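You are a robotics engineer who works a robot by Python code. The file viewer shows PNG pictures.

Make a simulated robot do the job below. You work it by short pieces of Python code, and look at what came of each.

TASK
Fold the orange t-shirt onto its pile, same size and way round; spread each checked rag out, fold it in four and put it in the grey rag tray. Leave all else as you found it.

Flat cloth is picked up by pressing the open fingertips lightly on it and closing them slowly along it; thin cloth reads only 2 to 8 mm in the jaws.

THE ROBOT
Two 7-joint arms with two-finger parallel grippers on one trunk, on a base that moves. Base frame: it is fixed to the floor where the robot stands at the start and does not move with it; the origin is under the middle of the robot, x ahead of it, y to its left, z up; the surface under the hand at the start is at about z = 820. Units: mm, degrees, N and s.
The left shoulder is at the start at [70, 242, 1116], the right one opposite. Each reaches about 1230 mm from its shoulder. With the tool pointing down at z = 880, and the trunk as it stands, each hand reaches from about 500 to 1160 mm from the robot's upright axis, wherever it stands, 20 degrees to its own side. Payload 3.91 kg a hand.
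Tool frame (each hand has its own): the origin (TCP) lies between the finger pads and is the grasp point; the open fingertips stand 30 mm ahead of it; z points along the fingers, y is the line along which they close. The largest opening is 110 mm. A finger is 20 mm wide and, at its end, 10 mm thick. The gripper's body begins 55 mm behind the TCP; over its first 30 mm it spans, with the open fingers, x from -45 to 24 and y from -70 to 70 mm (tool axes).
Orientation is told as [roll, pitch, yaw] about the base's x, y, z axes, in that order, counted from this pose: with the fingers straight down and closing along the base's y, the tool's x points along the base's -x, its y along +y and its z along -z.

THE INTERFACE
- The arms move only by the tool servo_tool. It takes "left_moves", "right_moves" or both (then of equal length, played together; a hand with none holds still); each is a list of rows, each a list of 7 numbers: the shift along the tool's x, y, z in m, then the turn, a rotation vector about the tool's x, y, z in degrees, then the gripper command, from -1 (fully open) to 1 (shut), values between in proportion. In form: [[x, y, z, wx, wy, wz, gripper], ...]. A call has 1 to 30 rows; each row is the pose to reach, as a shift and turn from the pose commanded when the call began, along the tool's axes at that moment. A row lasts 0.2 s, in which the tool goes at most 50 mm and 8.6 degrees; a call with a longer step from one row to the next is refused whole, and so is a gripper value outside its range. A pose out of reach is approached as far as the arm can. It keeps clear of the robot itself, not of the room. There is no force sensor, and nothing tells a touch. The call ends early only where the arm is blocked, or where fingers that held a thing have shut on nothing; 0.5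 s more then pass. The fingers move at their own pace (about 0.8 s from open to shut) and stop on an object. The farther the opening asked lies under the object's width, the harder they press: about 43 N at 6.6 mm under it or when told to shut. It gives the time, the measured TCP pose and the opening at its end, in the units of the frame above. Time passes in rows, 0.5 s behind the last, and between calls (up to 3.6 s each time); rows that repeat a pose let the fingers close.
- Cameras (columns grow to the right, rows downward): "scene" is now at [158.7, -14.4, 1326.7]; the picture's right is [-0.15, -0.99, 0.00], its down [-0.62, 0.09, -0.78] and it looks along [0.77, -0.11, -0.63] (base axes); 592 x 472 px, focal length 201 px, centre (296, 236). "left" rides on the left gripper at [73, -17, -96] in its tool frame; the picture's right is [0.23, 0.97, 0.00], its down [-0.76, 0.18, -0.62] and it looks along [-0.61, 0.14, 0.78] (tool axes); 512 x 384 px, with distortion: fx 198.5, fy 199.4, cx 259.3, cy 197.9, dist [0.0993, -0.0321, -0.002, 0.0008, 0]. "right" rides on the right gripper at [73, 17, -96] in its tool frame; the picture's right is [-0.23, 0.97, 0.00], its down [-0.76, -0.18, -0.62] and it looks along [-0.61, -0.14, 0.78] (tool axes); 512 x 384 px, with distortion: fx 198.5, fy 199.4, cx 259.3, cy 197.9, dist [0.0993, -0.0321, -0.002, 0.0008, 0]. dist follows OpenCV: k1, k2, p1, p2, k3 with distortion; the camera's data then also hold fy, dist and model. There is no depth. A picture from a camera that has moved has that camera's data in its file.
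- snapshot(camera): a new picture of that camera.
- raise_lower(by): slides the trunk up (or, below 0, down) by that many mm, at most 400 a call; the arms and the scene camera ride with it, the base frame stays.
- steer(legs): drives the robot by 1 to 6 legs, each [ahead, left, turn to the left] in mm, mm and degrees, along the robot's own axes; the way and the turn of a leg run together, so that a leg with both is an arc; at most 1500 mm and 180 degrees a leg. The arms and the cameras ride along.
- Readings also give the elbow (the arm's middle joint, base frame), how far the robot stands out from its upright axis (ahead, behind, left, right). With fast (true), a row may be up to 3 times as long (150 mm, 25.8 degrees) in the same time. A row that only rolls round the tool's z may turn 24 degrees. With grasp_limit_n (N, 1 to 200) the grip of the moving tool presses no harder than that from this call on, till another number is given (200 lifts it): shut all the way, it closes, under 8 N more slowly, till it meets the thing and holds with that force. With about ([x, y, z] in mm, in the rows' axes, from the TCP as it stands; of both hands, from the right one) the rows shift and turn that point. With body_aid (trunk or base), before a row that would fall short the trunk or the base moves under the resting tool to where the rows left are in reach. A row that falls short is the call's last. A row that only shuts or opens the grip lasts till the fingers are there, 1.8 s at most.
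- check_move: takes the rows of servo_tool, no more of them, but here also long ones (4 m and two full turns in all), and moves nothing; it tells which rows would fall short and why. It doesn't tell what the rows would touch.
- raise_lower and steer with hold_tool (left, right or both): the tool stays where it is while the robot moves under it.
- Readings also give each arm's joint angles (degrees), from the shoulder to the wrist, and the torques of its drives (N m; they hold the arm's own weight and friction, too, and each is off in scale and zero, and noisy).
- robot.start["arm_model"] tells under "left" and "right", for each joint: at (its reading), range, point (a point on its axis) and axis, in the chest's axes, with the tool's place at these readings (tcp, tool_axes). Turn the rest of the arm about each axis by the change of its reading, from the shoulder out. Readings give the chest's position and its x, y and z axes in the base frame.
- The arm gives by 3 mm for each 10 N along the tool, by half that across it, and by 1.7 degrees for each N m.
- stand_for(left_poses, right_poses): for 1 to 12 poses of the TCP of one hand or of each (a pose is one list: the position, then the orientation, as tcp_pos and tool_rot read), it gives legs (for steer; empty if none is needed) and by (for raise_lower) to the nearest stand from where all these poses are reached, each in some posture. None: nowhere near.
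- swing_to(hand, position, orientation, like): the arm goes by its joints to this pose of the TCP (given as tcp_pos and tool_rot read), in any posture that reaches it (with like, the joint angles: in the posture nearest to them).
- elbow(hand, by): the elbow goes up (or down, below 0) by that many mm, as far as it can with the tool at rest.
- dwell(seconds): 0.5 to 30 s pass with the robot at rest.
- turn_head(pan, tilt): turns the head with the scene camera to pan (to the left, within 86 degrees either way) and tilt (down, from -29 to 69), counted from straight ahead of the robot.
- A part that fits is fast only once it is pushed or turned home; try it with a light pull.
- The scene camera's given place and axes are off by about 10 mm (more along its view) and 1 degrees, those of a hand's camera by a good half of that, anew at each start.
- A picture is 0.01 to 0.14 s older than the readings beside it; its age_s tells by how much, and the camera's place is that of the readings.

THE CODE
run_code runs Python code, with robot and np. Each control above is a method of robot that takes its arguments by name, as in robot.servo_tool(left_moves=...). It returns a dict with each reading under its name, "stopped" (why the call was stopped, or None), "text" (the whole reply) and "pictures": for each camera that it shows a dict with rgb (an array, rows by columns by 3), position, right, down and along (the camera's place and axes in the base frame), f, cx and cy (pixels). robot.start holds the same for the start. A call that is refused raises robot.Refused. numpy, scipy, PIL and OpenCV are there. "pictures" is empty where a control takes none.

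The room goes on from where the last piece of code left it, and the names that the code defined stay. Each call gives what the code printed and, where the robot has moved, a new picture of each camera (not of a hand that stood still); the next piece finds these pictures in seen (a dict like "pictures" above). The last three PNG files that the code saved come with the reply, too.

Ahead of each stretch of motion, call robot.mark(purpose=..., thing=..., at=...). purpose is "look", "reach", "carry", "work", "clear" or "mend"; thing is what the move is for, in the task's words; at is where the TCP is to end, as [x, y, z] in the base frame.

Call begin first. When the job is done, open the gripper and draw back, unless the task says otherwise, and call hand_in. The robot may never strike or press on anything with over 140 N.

Request:
begin()

```text
The code runs in /workdir/runs/start0.
clock: 0.0
left_tcp_pos: [661.3, 289.5, 999.8]
left_tool_rot: [0.0, 0.2, -0.1]
left_finger_gap: 110.0
left_joint angles: [89.5, 60.5, -80.0, 119.6, 94.3, -98.2, 59.2]
left_joint torques: [33.18, 0.84, 22.31, 0.87, 0.25, 0.01, 0.25]
left_elbow: [368.0, 695.0, 1120.0]
right_tcp_pos: [808.4, -366.4, 1059.1]
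right_tool_rot: [0.0, 0.1, -0.1]
right_finger_gap: 110.0
right_joint angles: [101.2, 55.1, -90.3, 96.1, -82.9, 97.9, -138.5]
right_joint torques: [47.17, -4.11, 22.75, 1.76, -0.94, 0.28, -0.06]
right_elbow: [403.0, -665.0, 1182.0]
trunk travel left (down, up): [-561.0, 379.0]
robot x, y, heading: [0.4, -0.7, 0.0]
stands out: [870.0, 270.0, 780.0, 750.0]
chest position: [10.2, -0.1, 1115.3]
chest axes: [[1.0, 0.0, -0.0091], [0.0, 1.0, 0.0001], [0.0091, -0.0001, 1.0]]
head pan, tilt: [-8.4, 38.6]
at 0 s; pictures: scene, right, left
```

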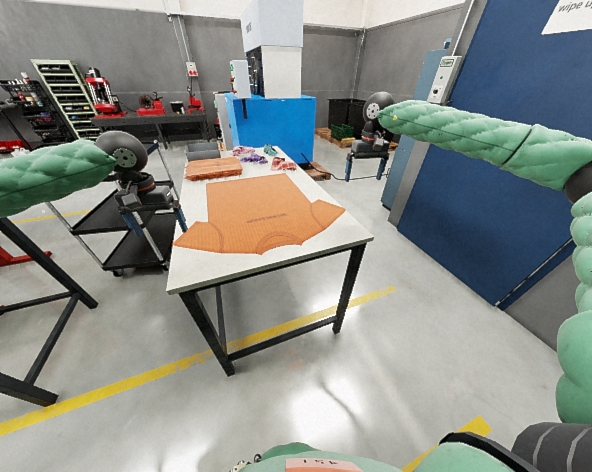

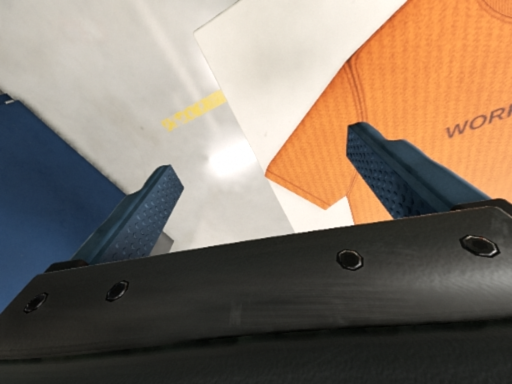

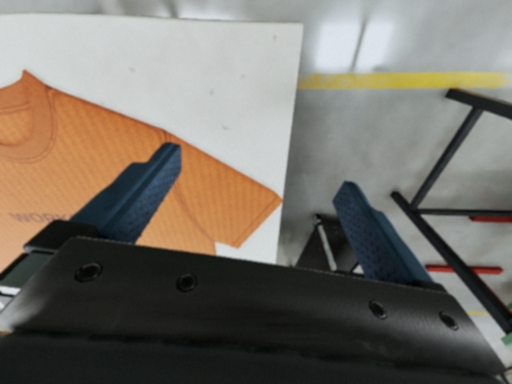

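```python
import numpy as np, cv2, json
from PIL import Image
S=robot.start
print(S.keys())
for k,v in S['pictures'].items():
    print(k,{a:(b if a!='rgb' else b.shape) for a,b in v.items()})
print(S['arm_model'])
im=S['pictures']['scene']['rgb']
Image.fromarray(im[120:320,150:400]).resize((1250,1000),Image.LANCZOS).save('a.png')
Image.fromarray(im[135:195,170:320]).resize((1500,600),Image.LANCZOS).save('b.png')
```

```text
dict_keys(['stopped', 'text', 'clock', 'left_tcp_pos', 'left_tool_rot', 'left_finger_gap', 'left_joint angles', 'left_joint torques', 'left_elbow', 'right_tcp_pos', 'right_tool_rot', 'right_finger_gap', 'right_joint angles', 'right_joint torques', 'right_elbow', 'trunk travel left (down, up)', 'robot x, y, heading', 'stands out', 'chest position', 'chest axes', 'head pan, tilt', 'pictures', 'arm_model'])
scene {'position': array([ 158.7,  -14.4, 1326.7]), 'right': array([-0.1458, -0.9893,  0.0012]), 'down': array([-0.6244,  0.0911, -0.7758]), 'along': array([ 0.7674, -0.1139, -0.631 ]), 'f': 200.6, 'cx': 296.0, 'cy': 236.0, 'age_s': 0.041, 'rgb': (472, 592, 3)}
right {'position': array([ 737.2, -349.7, 1155.2]), 'right': array([ 2.289e-01,  9.734e-01, -1.000e-04]), 'down': array([ 0.7632, -0.1794,  0.6208]), 'along': array([ 0.6043, -0.1422, -0.784 ]), 'f': 198.5, 'cx': 259.3, 'cy': 197.9, 'fy': 199.4, 'dist': array([ 0.0993, -0.0321, -0.002 ,  0.0008,  0.    ]), 'model': 'radial', 'age_s': 0.023, 'rgb': (384, 512, 3)}
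left {'position': array([ 587.2,  273.6, 1095.1]), 'right': array([-0.2246,  0.9745,  0.0018]), 'down': array([0.7641, 0.175 , 0.6209]), 'along': array([ 0.6048,  0.1408, -0.7839]), 'f': 198.5, 'cx': 259.3, 'cy': 197.9, 'fy': 199.4, 'dist': array([ 0.0993, -0.0321, -0.002 ,  0.0008,  0.    ]), 'model': 'radial', 'age_s': 0.02, 'rgb': (384, 512, 3)}
{'left': {'at': [89.54, 60.54, -80.0, 119.61, 94.28, -98.25, 59.21], 'range': [[-66.0, 170.0], [-23.0, 147.0], [-147.0, 147.0], [2.0, 144.0], [-164.0, 164.0], [-115.0, 115.0], [-172.0, 172.0]], 'point': [[59.8, 156.0, 1.3], [59.8, 242.6, 1.3], [139.6, 383.9, 1.3], [357.6, 695.5, 8.0], [469.4, 578.8, 35.5], [640.0, 289.8, 87.0], [640.8, 289.8, 32.0]], 'axis': [[0.0, -1.0, 0.0001], [-0.0012, 0.0001, 1.0], [-0.4918, -0.8707, -0.0005], [0.1524, -0.0855, -0.9846], [-0.5024, 0.8512, -0.1517], [-0.8601, -0.5099, -0.013], [-0.0155, 0.0005, 0.9999]], 'slides': [False, False, False, False, False, False, False], 'tcp': [642.9, 289.7, -103.0], 'tool_axes': [[-0.9999, 0.0022, -0.0155], [0.0022, 1.0, -0.0005], [0.0155, -0.0005, -0.9999]]}, 'right': {'at': [101.23, 55.15, -90.34, 96.07, -82.92, 97.86, -138.53], 'range': [[-66.0, 170.0], [-23.0, 147.0], [-147.0, 147.0], [2.0, 144.0], [-164.0, 164.0], [-115.0, 115.0], [-172.0, 172.0]], 'point': [[59.8, -155.8, 1.3], [59.8, -242.4, 1.3], [150.6, -375.5, 20.2], [392.3, -665.0, 70.3], [534.4, -588.4, 98.8], [785.9, -366.0, 149.0], [786.8, -366.0, 94.1]], 'axis': [[0.0, -1.0, 0.0001], [0.2036, -0.0001, -0.9791], [0.5595, -0.8206, 0.1164], [-0.1988, 0.0035, 0.98], [0.7409, 0.6551, 0.1479], [-0.6611, 0.7502, -0.0111], [0.0158, -0.0009, -0.9999]], 'slides': [False, False, False, False, False, False, False], 'tcp': [788.9, -366.1, -40.9], 'tool_axes': [[-0.9999, 0.0014, -0.0158], [0.0014, 1.0, -0.0008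], [0.0158, -0.0009, -0.9999]]}}
at 0 s; pictures: a.png, b.png
```

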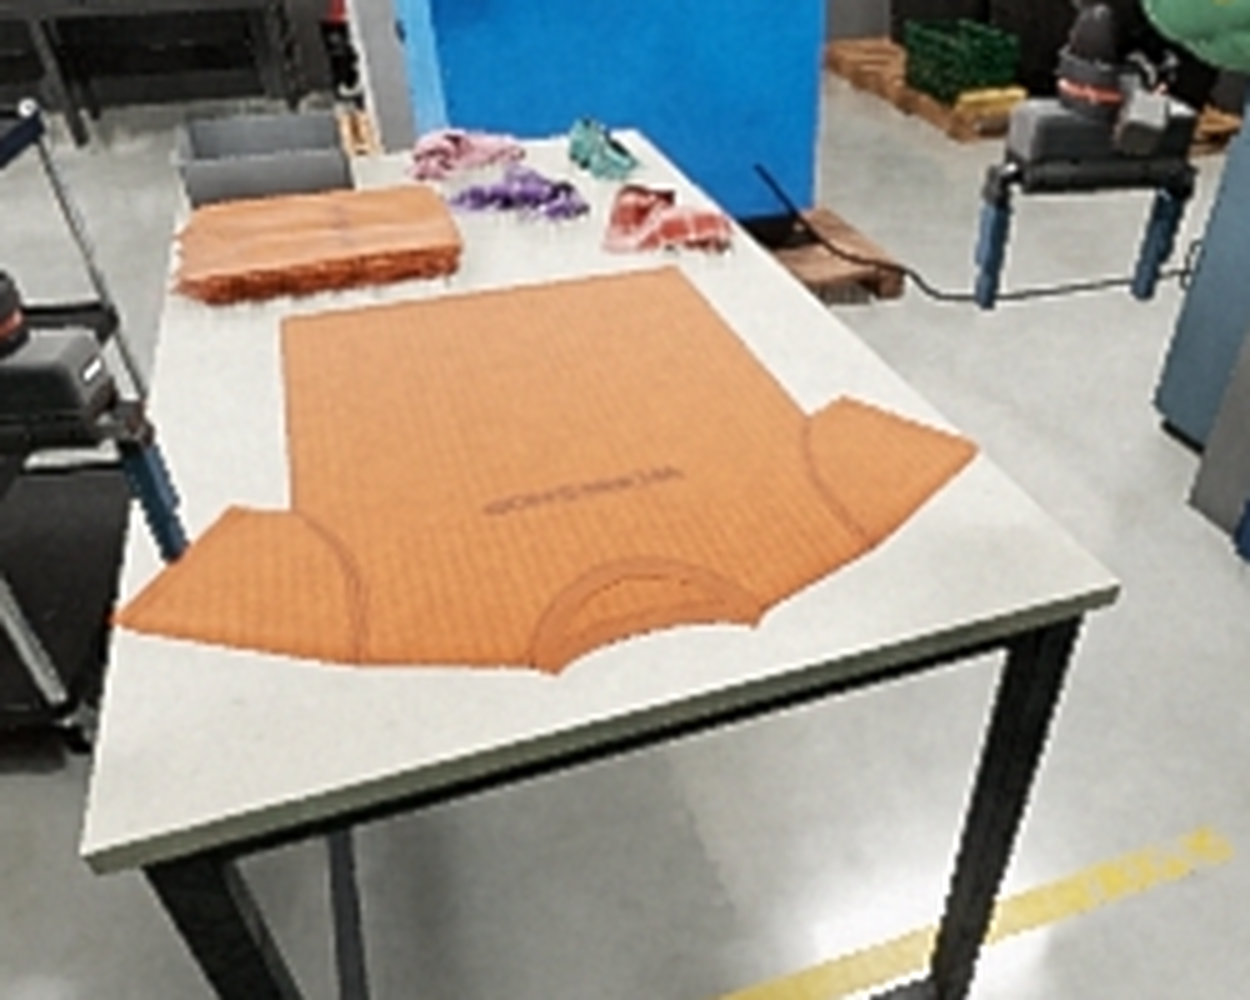

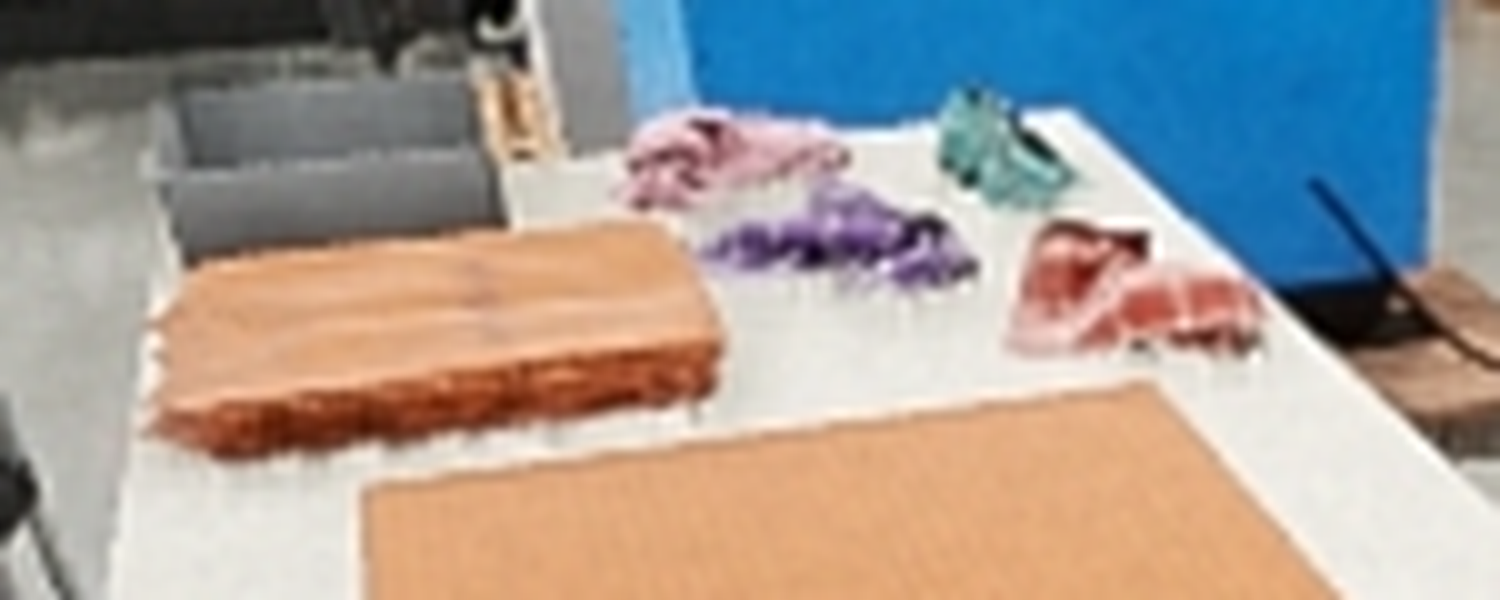

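```python
from scipy.spatial.transform import Rotation as Rot
def proj(c,P):
    P=np.asarray(P,float); d=P-c['position']
    x=d@c['right'];y=d@c['down'];z=d@c['along']
    z=np.where(z<1,np.nan,z)
    x=x/z;y=y/z
    if 'dist' in c:
        k1,k2,p1,p2,k3=c['dist'];r2=x*x+y*y
        bad=r2>3.2
        f=1+k1*r2+k2*r2*r2+k3*r2**3
        x,y=x*f+2*p1*x*y+p2*(r2+2*x*x),y*f+p1*(r2+2*y*y)+2*p2*x*y
        x=np.where(bad,np.nan,x)
    return np.stack([c['f']*x+c['cx'],c.get('fy',c['f'])*y+c['cy']],-1)
def ray(c,uv):
    u,v=uv
    x=(u-c['cx'])/c['f'];y=(v-c['cy'])/c.get('fy',c['f'])
    if 'dist' in c:
        K=np.array([[c['f'],0,c['cx']],[0,c['fy'],c['cy']],[0,0,1]])
        x,y=cv2.undistortPointsIter(np.array([[[u,v]]],float),K,np.array(c['dist']),None,None,(3,100,1e-9))[0,0]
    d=c['right']*x+c['down']*y+c['along']
    return d/np.linalg.norm(d)
def hit(c,uv,z=820):
    d=ray(c,uv);t=(z-c['position'][2])/d[2]
    return c['position']+t*d
def tri(obs):
    A=np.zeros((3,3));b=np.zeros(3)
    for c,uv in obs:
        d=ray(c,uv);M=np.eye(3)-np.outer(d,d);A+=M;b+=M@c['position']
    p=np.linalg.solve(A,b)
    return p,[np.linalg.norm(np.cross(p-c['position'],ray(c,uv))) for c,uv in obs]
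def ortho(c,x0,x1,y0,y1,z=820,s=1.0,grid=100,name=None):
    # up = +x, left = +y
    xs=np.arange(x1,x0,-1/s);ys=np.arange(y1,y0,-1/s)
    X,Y=np.meshgrid(xs,ys,indexing='ij')
    uv=proj(c,np.stack([X,Y,np.full_like(X,z)],-1))
    uv=np.nan_to_num(uv,nan=-10).astype(np.float32)
    o=cv2.remap(np.ascontiguousarray(c['rgb']),uv[...,0],uv[...,1],cv2.INTER_CUBIC)
    if grid:
        g=o.copy()
        for x in np.arange(np.ceil(x0/grid)*grid,x1,grid):
            r=int((x1-x)*s);cv2.line(g,(0,r),(o.shape[1],r),(0,255,255),1)
        for y in np.arange(np.ceil(y0/grid)*grid,y1,grid):
            r=int((y1-y)*s);cv2.line(g,(r,0),(r,o.shape[0]),(0,255,255),1)
        o=cv2.addWeighted(o,.65,g,.35,0)
        for x in np.arange(np.ceil(x0/grid)*grid,x1,grid):
            cv2.putText(o,str(int(x)),(2,int((x1-x)*s)-2),0,.4,(255,0,0),1)
        for y in np.arange(np.ceil(y0/grid)*grid,y1,grid):
            cv2.putText(o,str(int(y)),(int((y1-y)*s)+2,12),0,.4,(255,0,0),1)
    if name: Image.fromarray(o).save(name)
    return o
c0=S['pictures']['scene']
ortho(c0,400,2600,-600,600,s=.6,name='a.png')
ortho(c0,-200,4000,-2400,2400,z=0,s=.25,grid=500,name='b.png')
ortho(S['pictures']['left'],400,1000,-100,600,s=1.2,name='c.png')
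for n,uv in dict(tl=(167,290.5),tr=(373.5,237),fr=(277,146)).items(): print(n,hit(c0,uv))
```

```text
tl [574.57459199 314.58590522 820.        ]
tr [ 724.14860278 -410.27936745  820.        ]
fr [2058.68123418 -123.72484824  820.        ]
at 0 s; pictures: a.png, b.png, c.png
```

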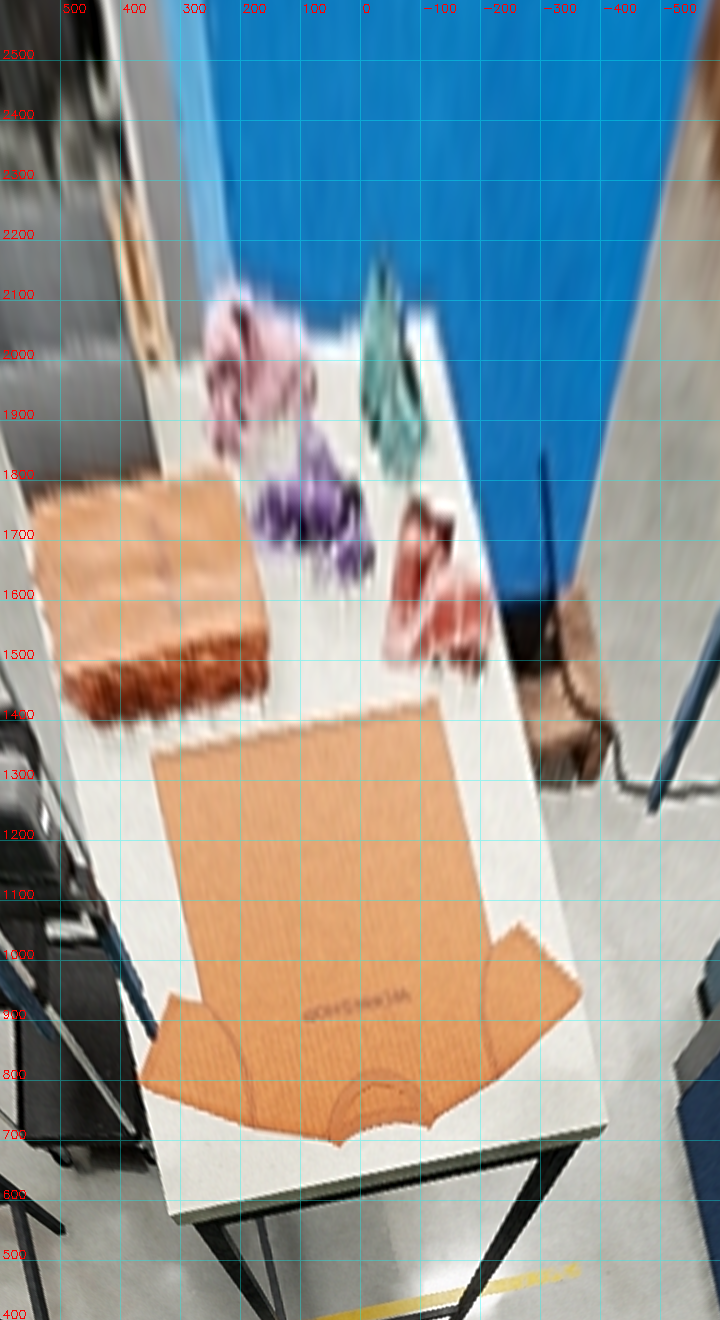

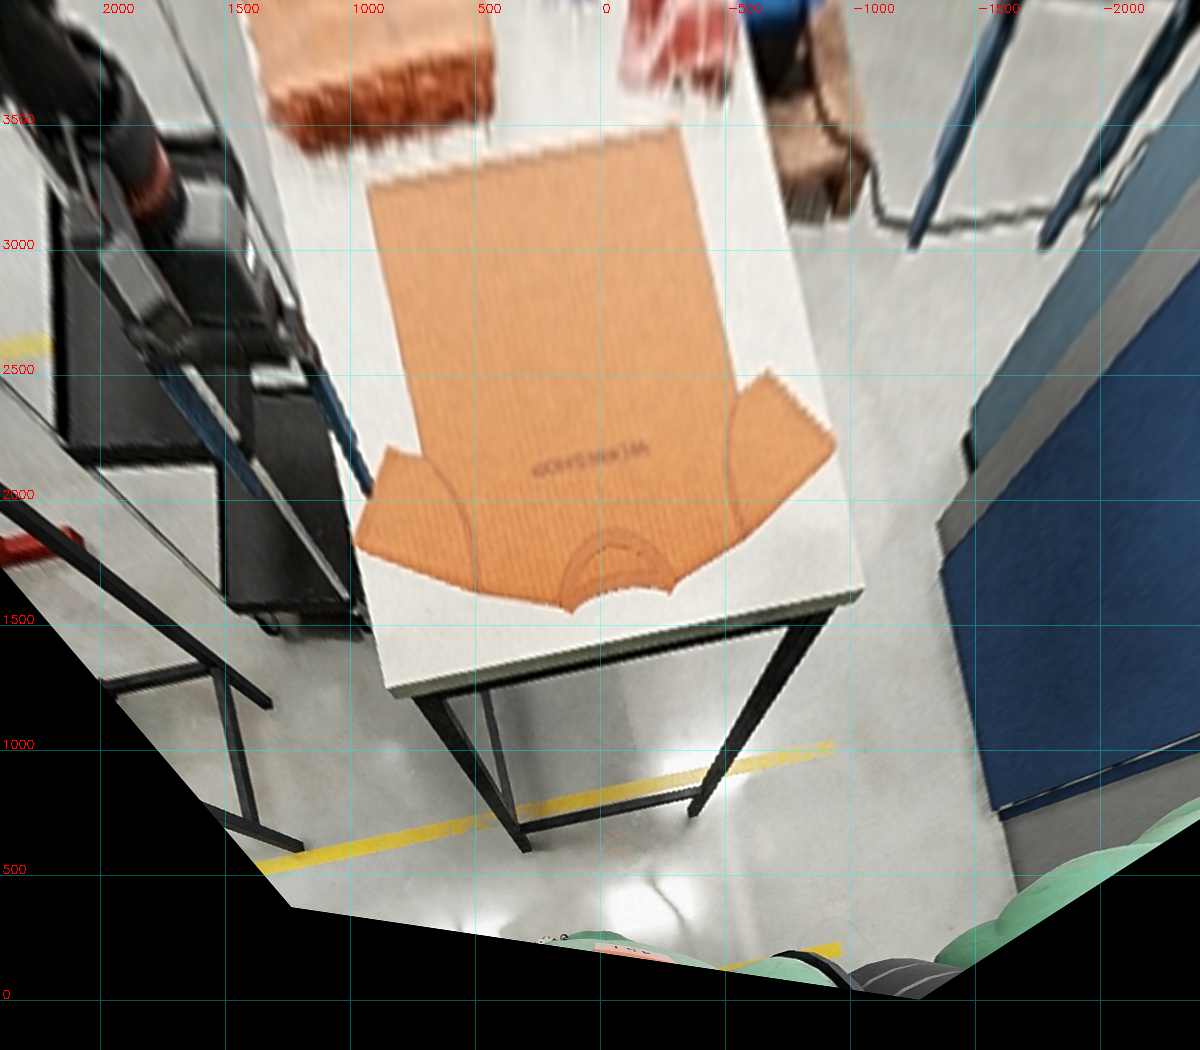

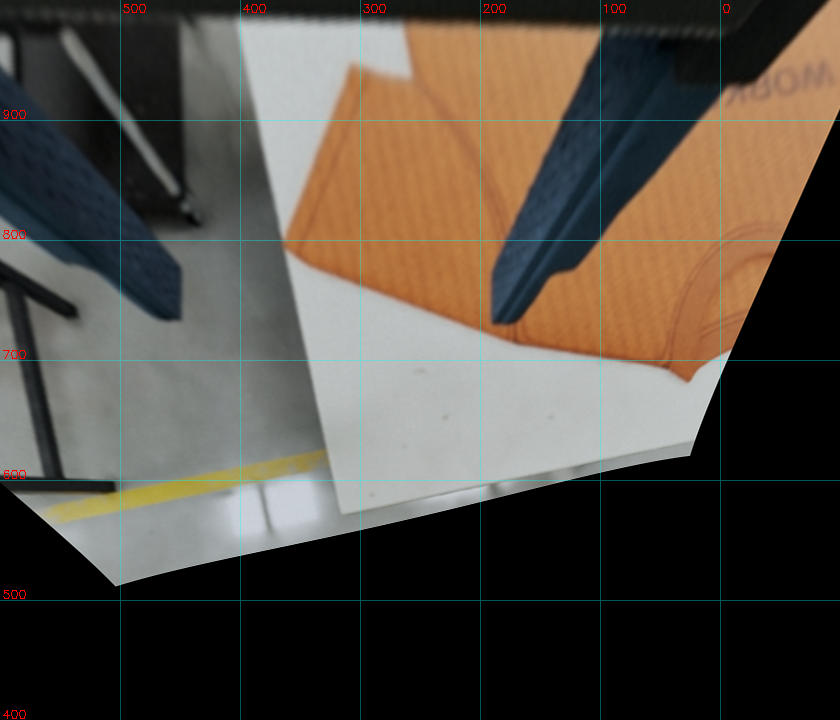

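```python
robot.mark(purpose="look",thing="aisle right of the table",at=[808,-366,1059])
r=robot.turn_head(pan=-75,tilt=45)
print(r['text'])
c=r['pictures'].get('scene') or robot.snapshot(camera='scene')['pictures']['scene']
ortho(c,-1500,2500,-2200,800,z=0,s=.3,grid=500,name='b.png')
```

```text
clock: 1.8
left_tcp_pos: [661.4, 289.5, 999.4]
left_tool_rot: [0.0, 0.2, -0.1]
left_finger_gap: 110.0
left_joint angles: [89.5, 60.5, -80.0, 119.6, 94.3, -98.3, 59.2]
left_joint torques: [32.79, 0.81, 22.59, 0.99, 0.24, -0.09, 0.32]
left_elbow: [368.0, 695.0, 1120.0]
right_tcp_pos: [808.4, -366.7, 1058.9]
right_tool_rot: [0.0, 0.2, -0.1]
right_finger_gap: 110.0
right_joint angles: [101.2, 55.1, -90.3, 96.0, -82.9, 97.9, -138.6]
right_joint torques: [47.35, -4.16, 22.81, 1.93, -0.91, 0.34, -0.08]
right_elbow: [403.0, -665.0, 1182.0]
trunk travel left (down, up): [-561.0, 379.0]
robot x, y, heading: [0.4, -0.7, 0.0]
stands out: [870.0, 270.0, 780.0, 750.0]
chest position: [10.1, -0.1, 1115.3]
chest axes: [[1.0, 0.0, -0.0091], [0.0, 1.0, 0.0001], [0.0091, -0.0001, 1.0]]
head pan, tilt: [-75.1, 45.0]
at 2 s; pictures: scene, b.png
```

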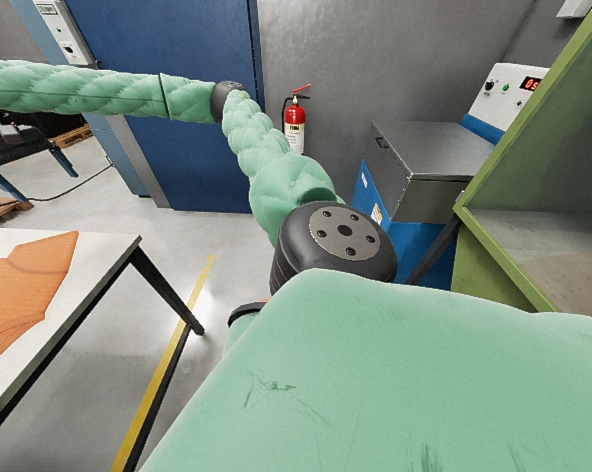

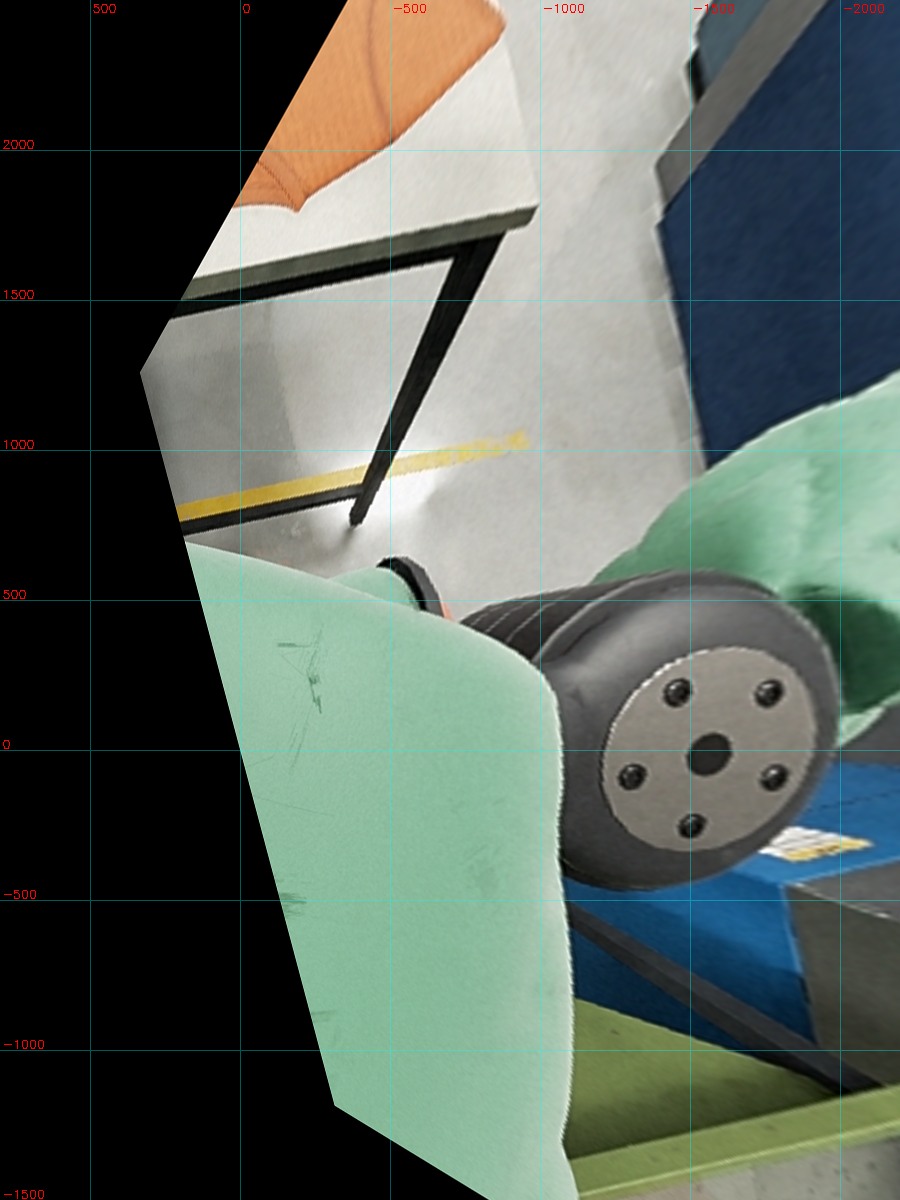

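```python
c1=c
TH=np.radians(11.8);O=np.array([724.,-410,0])
U=np.array([np.cos(TH),np.sin(TH),0]);V=np.array([-np.sin(TH),np.cos(TH),0])
def W(u,v,z=820): return O+u*U+v*V+np.array([0,0,z])
def T(p): p=np.asarray(p,float);return np.array([(p-O)@U,(p-O)@V,p[2]])
np.set_printoptions(precision=1,suppress=True)
print('corner',tri([(c0,(373.5,237)),(c1,(141,235))]),T(hit(c1,(141,235))))
for n,uv in dict(w1=(371,121),w2=(410,174),w3=(461,123),w4=(473,176),g=(455,207)).items():
    print(n,[T(hit(c1,uv,z)) for z in (700,800,900,1000)])
for n,uv in dict(ext_top=(300,88),ext_bot=(295,155)).items():
    d=ray(c1,uv)
    for v in (-1130,-1000):
        t=(v-T(c1['position'])[1])/(d@V);print(n,T(c1['position']+t*d))
print(T(hit(c1,(250,213),0)),T(hit(c1,(172,210),0)),T([0,0,0]))
print(c1['position'])
```

```text
corner (array([ 791.3, -459.4,  766.1]), [np.float64(6.025759311680959), np.float64(6.025759311680952)]) [  1.3 -19.7 820. ]
w1 [array([-1204.8, -1867.6,   700. ]), array([-1100.1, -1492.7,   800. ]), array([ -995.4, -1117.7,   900. ]), array([-890.8, -742.8, 1000. ])]
w2 [array([-1220.9,  -765.8,   700. ]), array([-1113.6,  -569.5,   800. ]), array([-1006.4,  -373.2,   900. ]), array([-899.1, -176.9, 1000. ])]
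w3 [array([-2106.2, -1879.3,   700. ]), array([-1855.4, -1502.5,   800. ]), array([-1604.5, -1125.6,   900. ]), array([-1353.7,  -748.8,  1000. ])]
w4 [array([-1610.1,  -767.8,   700. ]), array([-1439.7,  -571.2,   800. ]), array([-1269.3,  -374.6,   900. ]), array([-1098.9,  -178. ,  1000. ])]
g [array([-1333. ,  -428.7,   700. ]), array([-1207.5,  -287.1,   800. ]), array([-1082.1,  -145.5,   900. ]), array([-956.6,   -3.8, 1000. ])]
ext_top [ -501.3 -1130.   1074.8]
ext_top [ -506.1 -1000.   1094.7]
ext_bot [ -471.5 -1130.    641.7]
ext_bot [ -478.8 -1000.    697.4]
[   -3.  -1170.7     0. ] [  825.2 -1166.9     0. ] [-624.9  549.4    0. ]
[  85.6  -89.1 1316.7]
at 2 s; pictures: none, as the robot has not moved
```

```python
last={}
def upd(r):
    last.update({k:v for k,v in r.items() if k!='pictures'}); return r
def base():
    x,y,h=last['robot x, y, heading'];p=T([x,y,0]);return p[0],p[1],h-np.degrees(TH)
def leg(a,b):
    th=np.radians(b[2]-a[2]);d=np.array([b[0]-a[0],b[1]-a[1]])
    ang=-np.radians(a[2])-th/2
    R=np.array([[np.cos(ang),-np.sin(ang)],[np.sin(ang),np.cos(ang)]])
    d=R@d/np.sinc(th/2/np.pi)
    return [float(d[0]),float(d[1]),float(np.degrees(th))]
upd(r)
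robot.mark(purpose="reach",thing="orange t-shirt",at=W(120,250,1250).tolist())
upd(robot.raise_lower(by=280))
r=upd(robot.turn_head(pan=0,tilt=50))
c2=r['pictures']['scene']
Image.fromarray(c2['rgb'][60:330,170:420]).resize((1000,1080),Image.LANCZOS).save('a.png')
r=upd(robot.steer(legs=[leg(base(),(-500,0,14))]))
print(r['stopped'],base(),last['stands out'])
```

```text
Traceback (most recent call last):
  File "code5", line 17, in <module>
    c2=r['pictures']['scene']
       ~~~~~~~~~~~~~^^^^^^^^^
KeyError: 'scene'
at 8 s; pictures: scene, right, left
```

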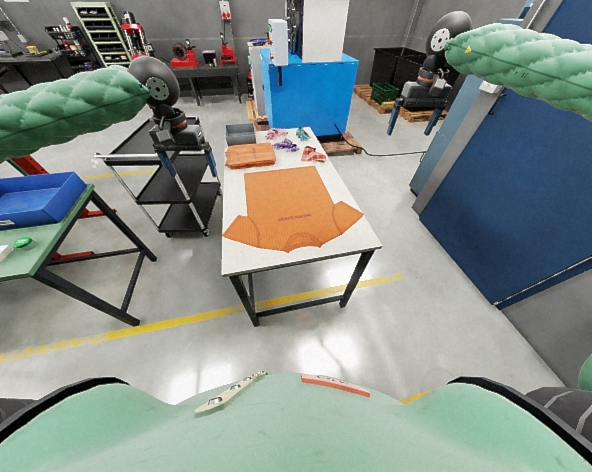

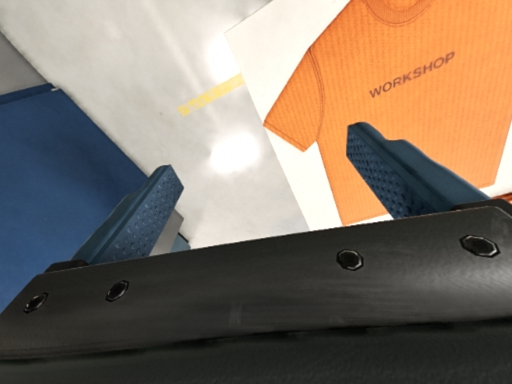

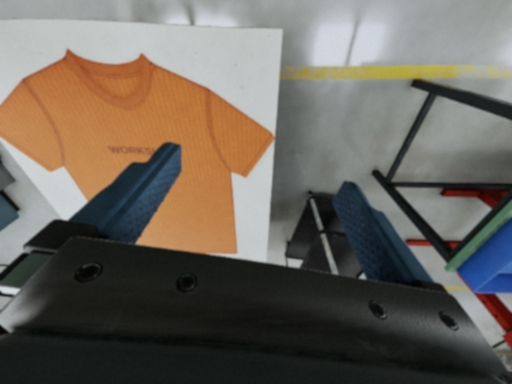

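```python
c2=seen['scene'];cl2=seen['left'];cr2=seen['right']
Image.fromarray(c2['rgb'][115:180,215:340]).resize((1250,650),Image.LANCZOS).save('a.png')
print(tri([(S['pictures']['left'],(302.5,23.5)),(cl2,(282,29))]), tri([(S['pictures']['right'],(194,33)),(cr2,(224.5,33.5))]))
r=upd(robot.steer(legs=[leg(base(),(-500,0,14))]))
print(r['stopped'],base(),last['stands out'])
```

```text
(array([570.5, 323. , 772.4]), [np.float64(1.2531155258646676), np.float64(1.2531155258645588)]) (array([ 721.7, -427.6,  832.3]), [np.float64(0.6217197419469374), np.float64(0.6217197419470502)])
None (np.float64(-500.94042523400606), np.float64(-0.26526660779528055), np.float64(13.7)) [870.0, 270.0, 780.0, 750.0]
at 12 s; pictures: scene, right, left, a.png
```

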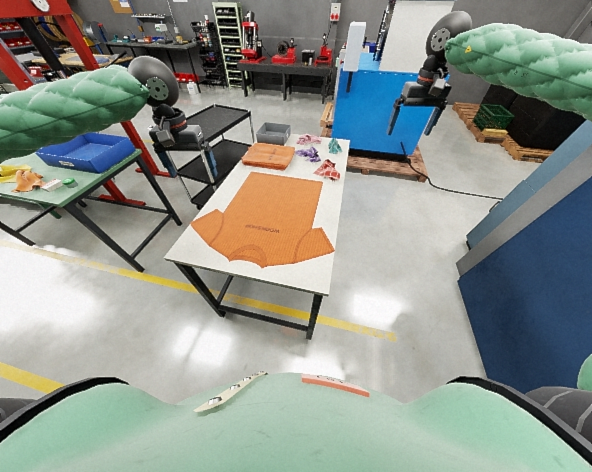

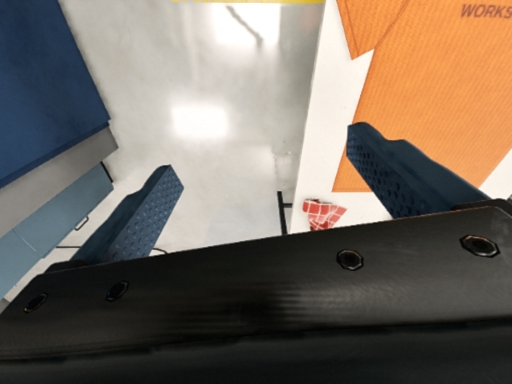

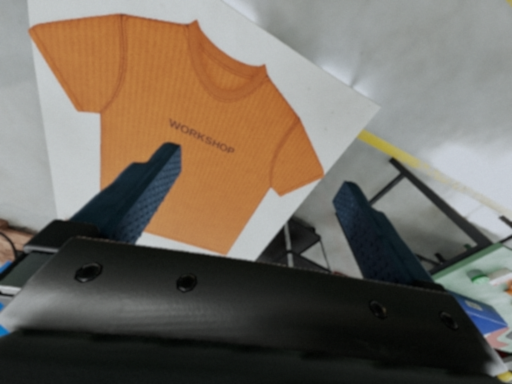

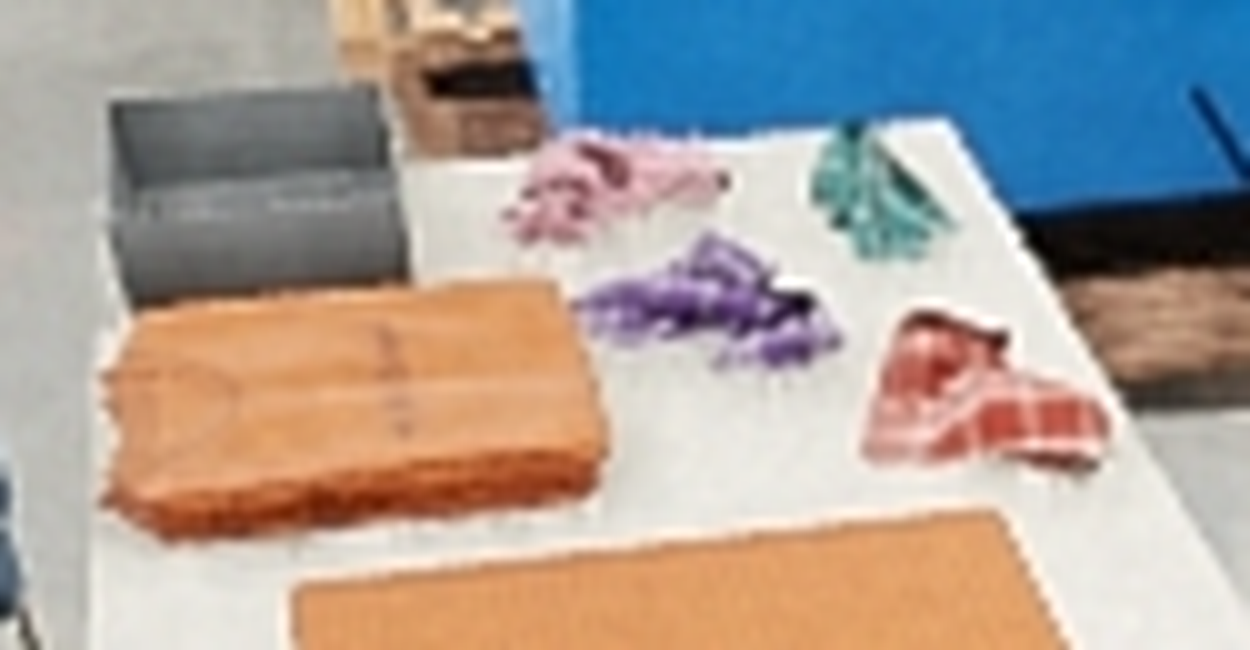

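```python
c3=seen['scene'];cl3=seen['left'];cr3=seen['right']
wp=[base(),(-400,-400,45),(0,-520,75),(440,-430,90)]
r=upd(robot.steer(legs=[leg(a,b) for a,b in zip(wp,wp[1:])]))
print(r['stopped'],base(),last['stands out'])
def orthoT(c,u0,u1,v0,v1,z=820,s=1.0,grid=100,name=None):
    # up=+v, right=+u
    us=np.arange(u0,u1,1/s);vs=np.arange(v1,v0,-1/s)
    Vv,Uu=np.meshgrid(vs,us,indexing='ij')
    P=O+Uu[...,None]*U+Vv[...,None]*V+np.array([0,0,z])
    uv=np.nan_to_num(proj(c,P),nan=-10).astype(np.float32)
    o=cv2.remap(np.ascontiguousarray(c['rgb']),uv[...,0],uv[...,1],cv2.INTER_CUBIC)
    if grid:
        g=o.copy()
        gu=np.arange(np.ceil(u0/grid)*grid,u1,grid);gv=np.arange(np.ceil(v0/grid)*grid,v1,grid)
        for v in gv: r=int((v1-v)*s);cv2.line(g,(0,r),(o.shape[1],r),(0,200,255),1)
        for u in gu: r=int((u-u0)*s);cv2.line(g,(r,0),(r,o.shape[0]),(0,200,255),1)
        o=cv2.addWeighted(o,.6,g,.4,0)
        for v in gv: cv2.putText(o,str(int(v)),(2,int((v1-v)*s)-2),0,.45,(0,0,255),1)
        for u in gu: cv2.putText(o,str(int(u)),(int((u-u0)*s)+2,12),0,.45,(0,0,255),1)
    if name: Image.fromarray(o).save(name)
    return o
def snap(n): return robot.snapshot(camera=n)['pictures'][n]
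c4=snap('scene')
orthoT(c4,-100,1500,-100,850,s=.9,name='a.png');
```

```text
None (np.float64(430.2747313645708), np.float64(-426.50259735334146), np.float64(90.10000000000001)) [870.0, 270.0, 780.0, 750.0]
at 20 s; pictures: scene, right, left, a.png
```

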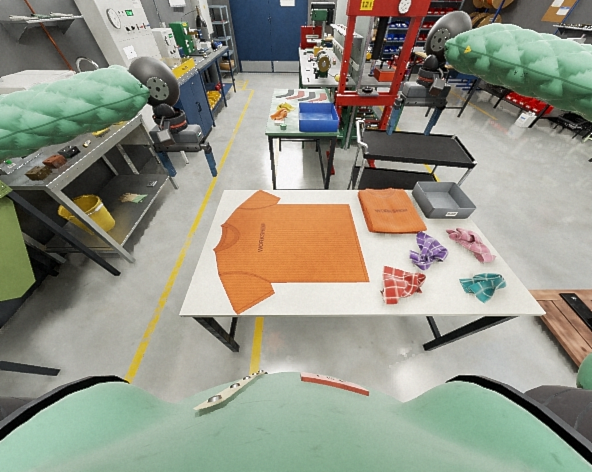

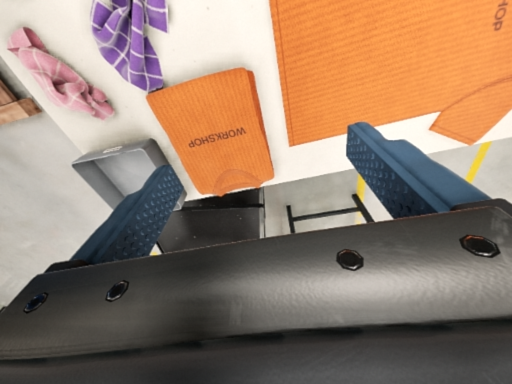

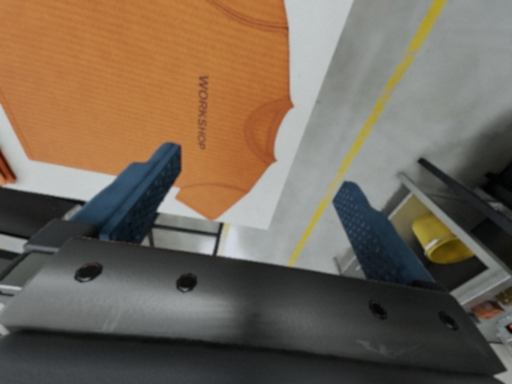

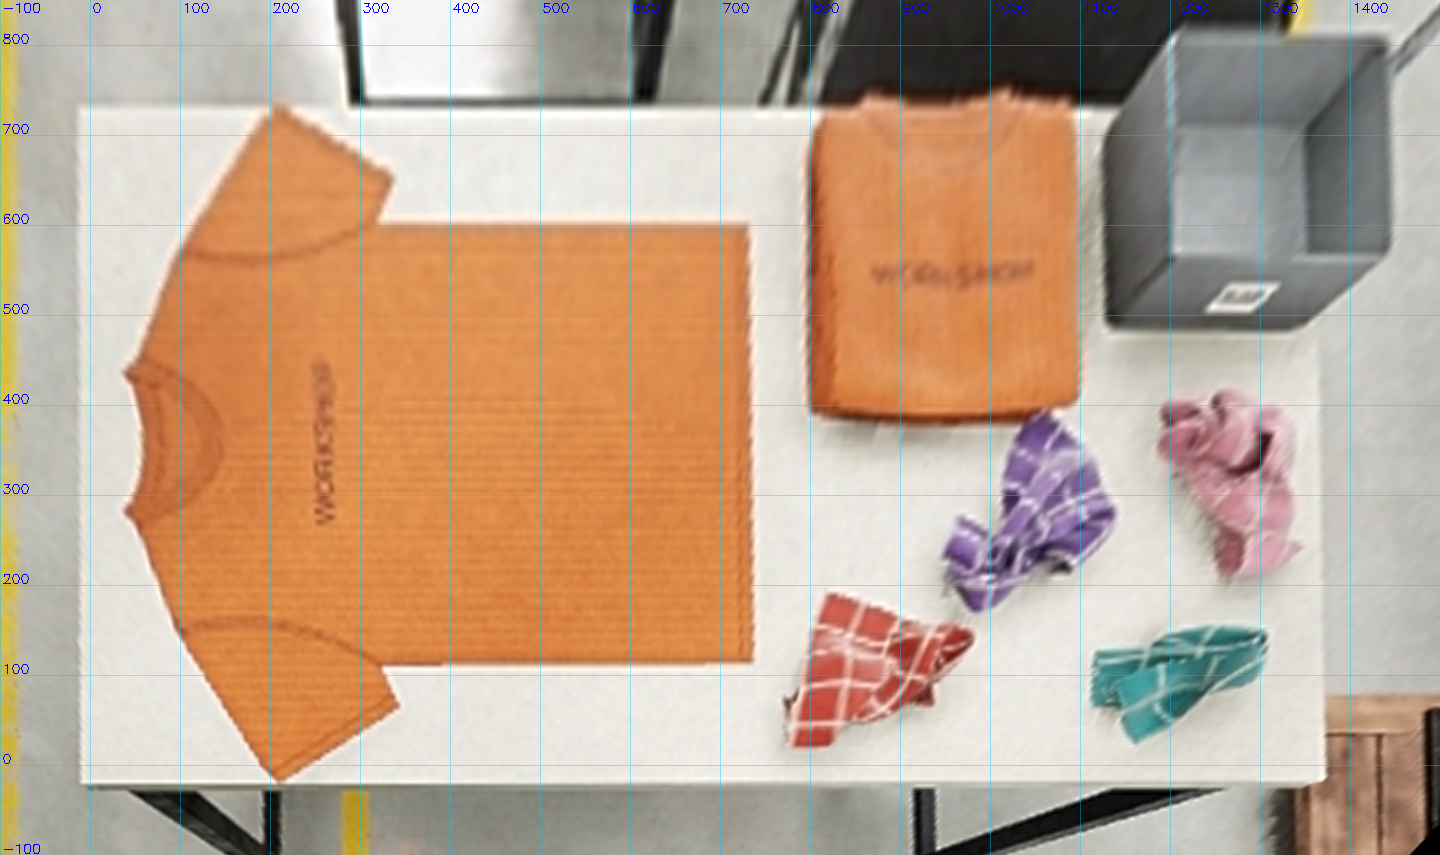

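```python
cl4=seen['left'];cr4=seen['right']
def avg(n,k=6):
    cs=[snap(n) for _ in range(k)];c=dict(cs[-1]);c['rgb']=np.mean([x['rgb'] for x in cs],0).round().astype(np.uint8);return c
cr4=avg('right');c4=avg('scene');cl4=avg('left')
Image.fromarray(cr4['rgb'][0:220,0:300]).resize((1500,1100),Image.LANCZOS).save('a.png')
Image.fromarray(c4['rgb'][175:320,350:520]).resize((1360,1160),Image.LANCZOS).save('b.png')
a=orthoT(cr4,650,1450,250,800,z=820,s=1.5,grid=50,name='c.png');
print(T(cr4['position']),T(c4['position']))
```

```text
[ 780.8  311.2 1434.7] [ 430.6 -272.4 1588.3]
at 20 s; pictures: a.png, b.png, c.png
```

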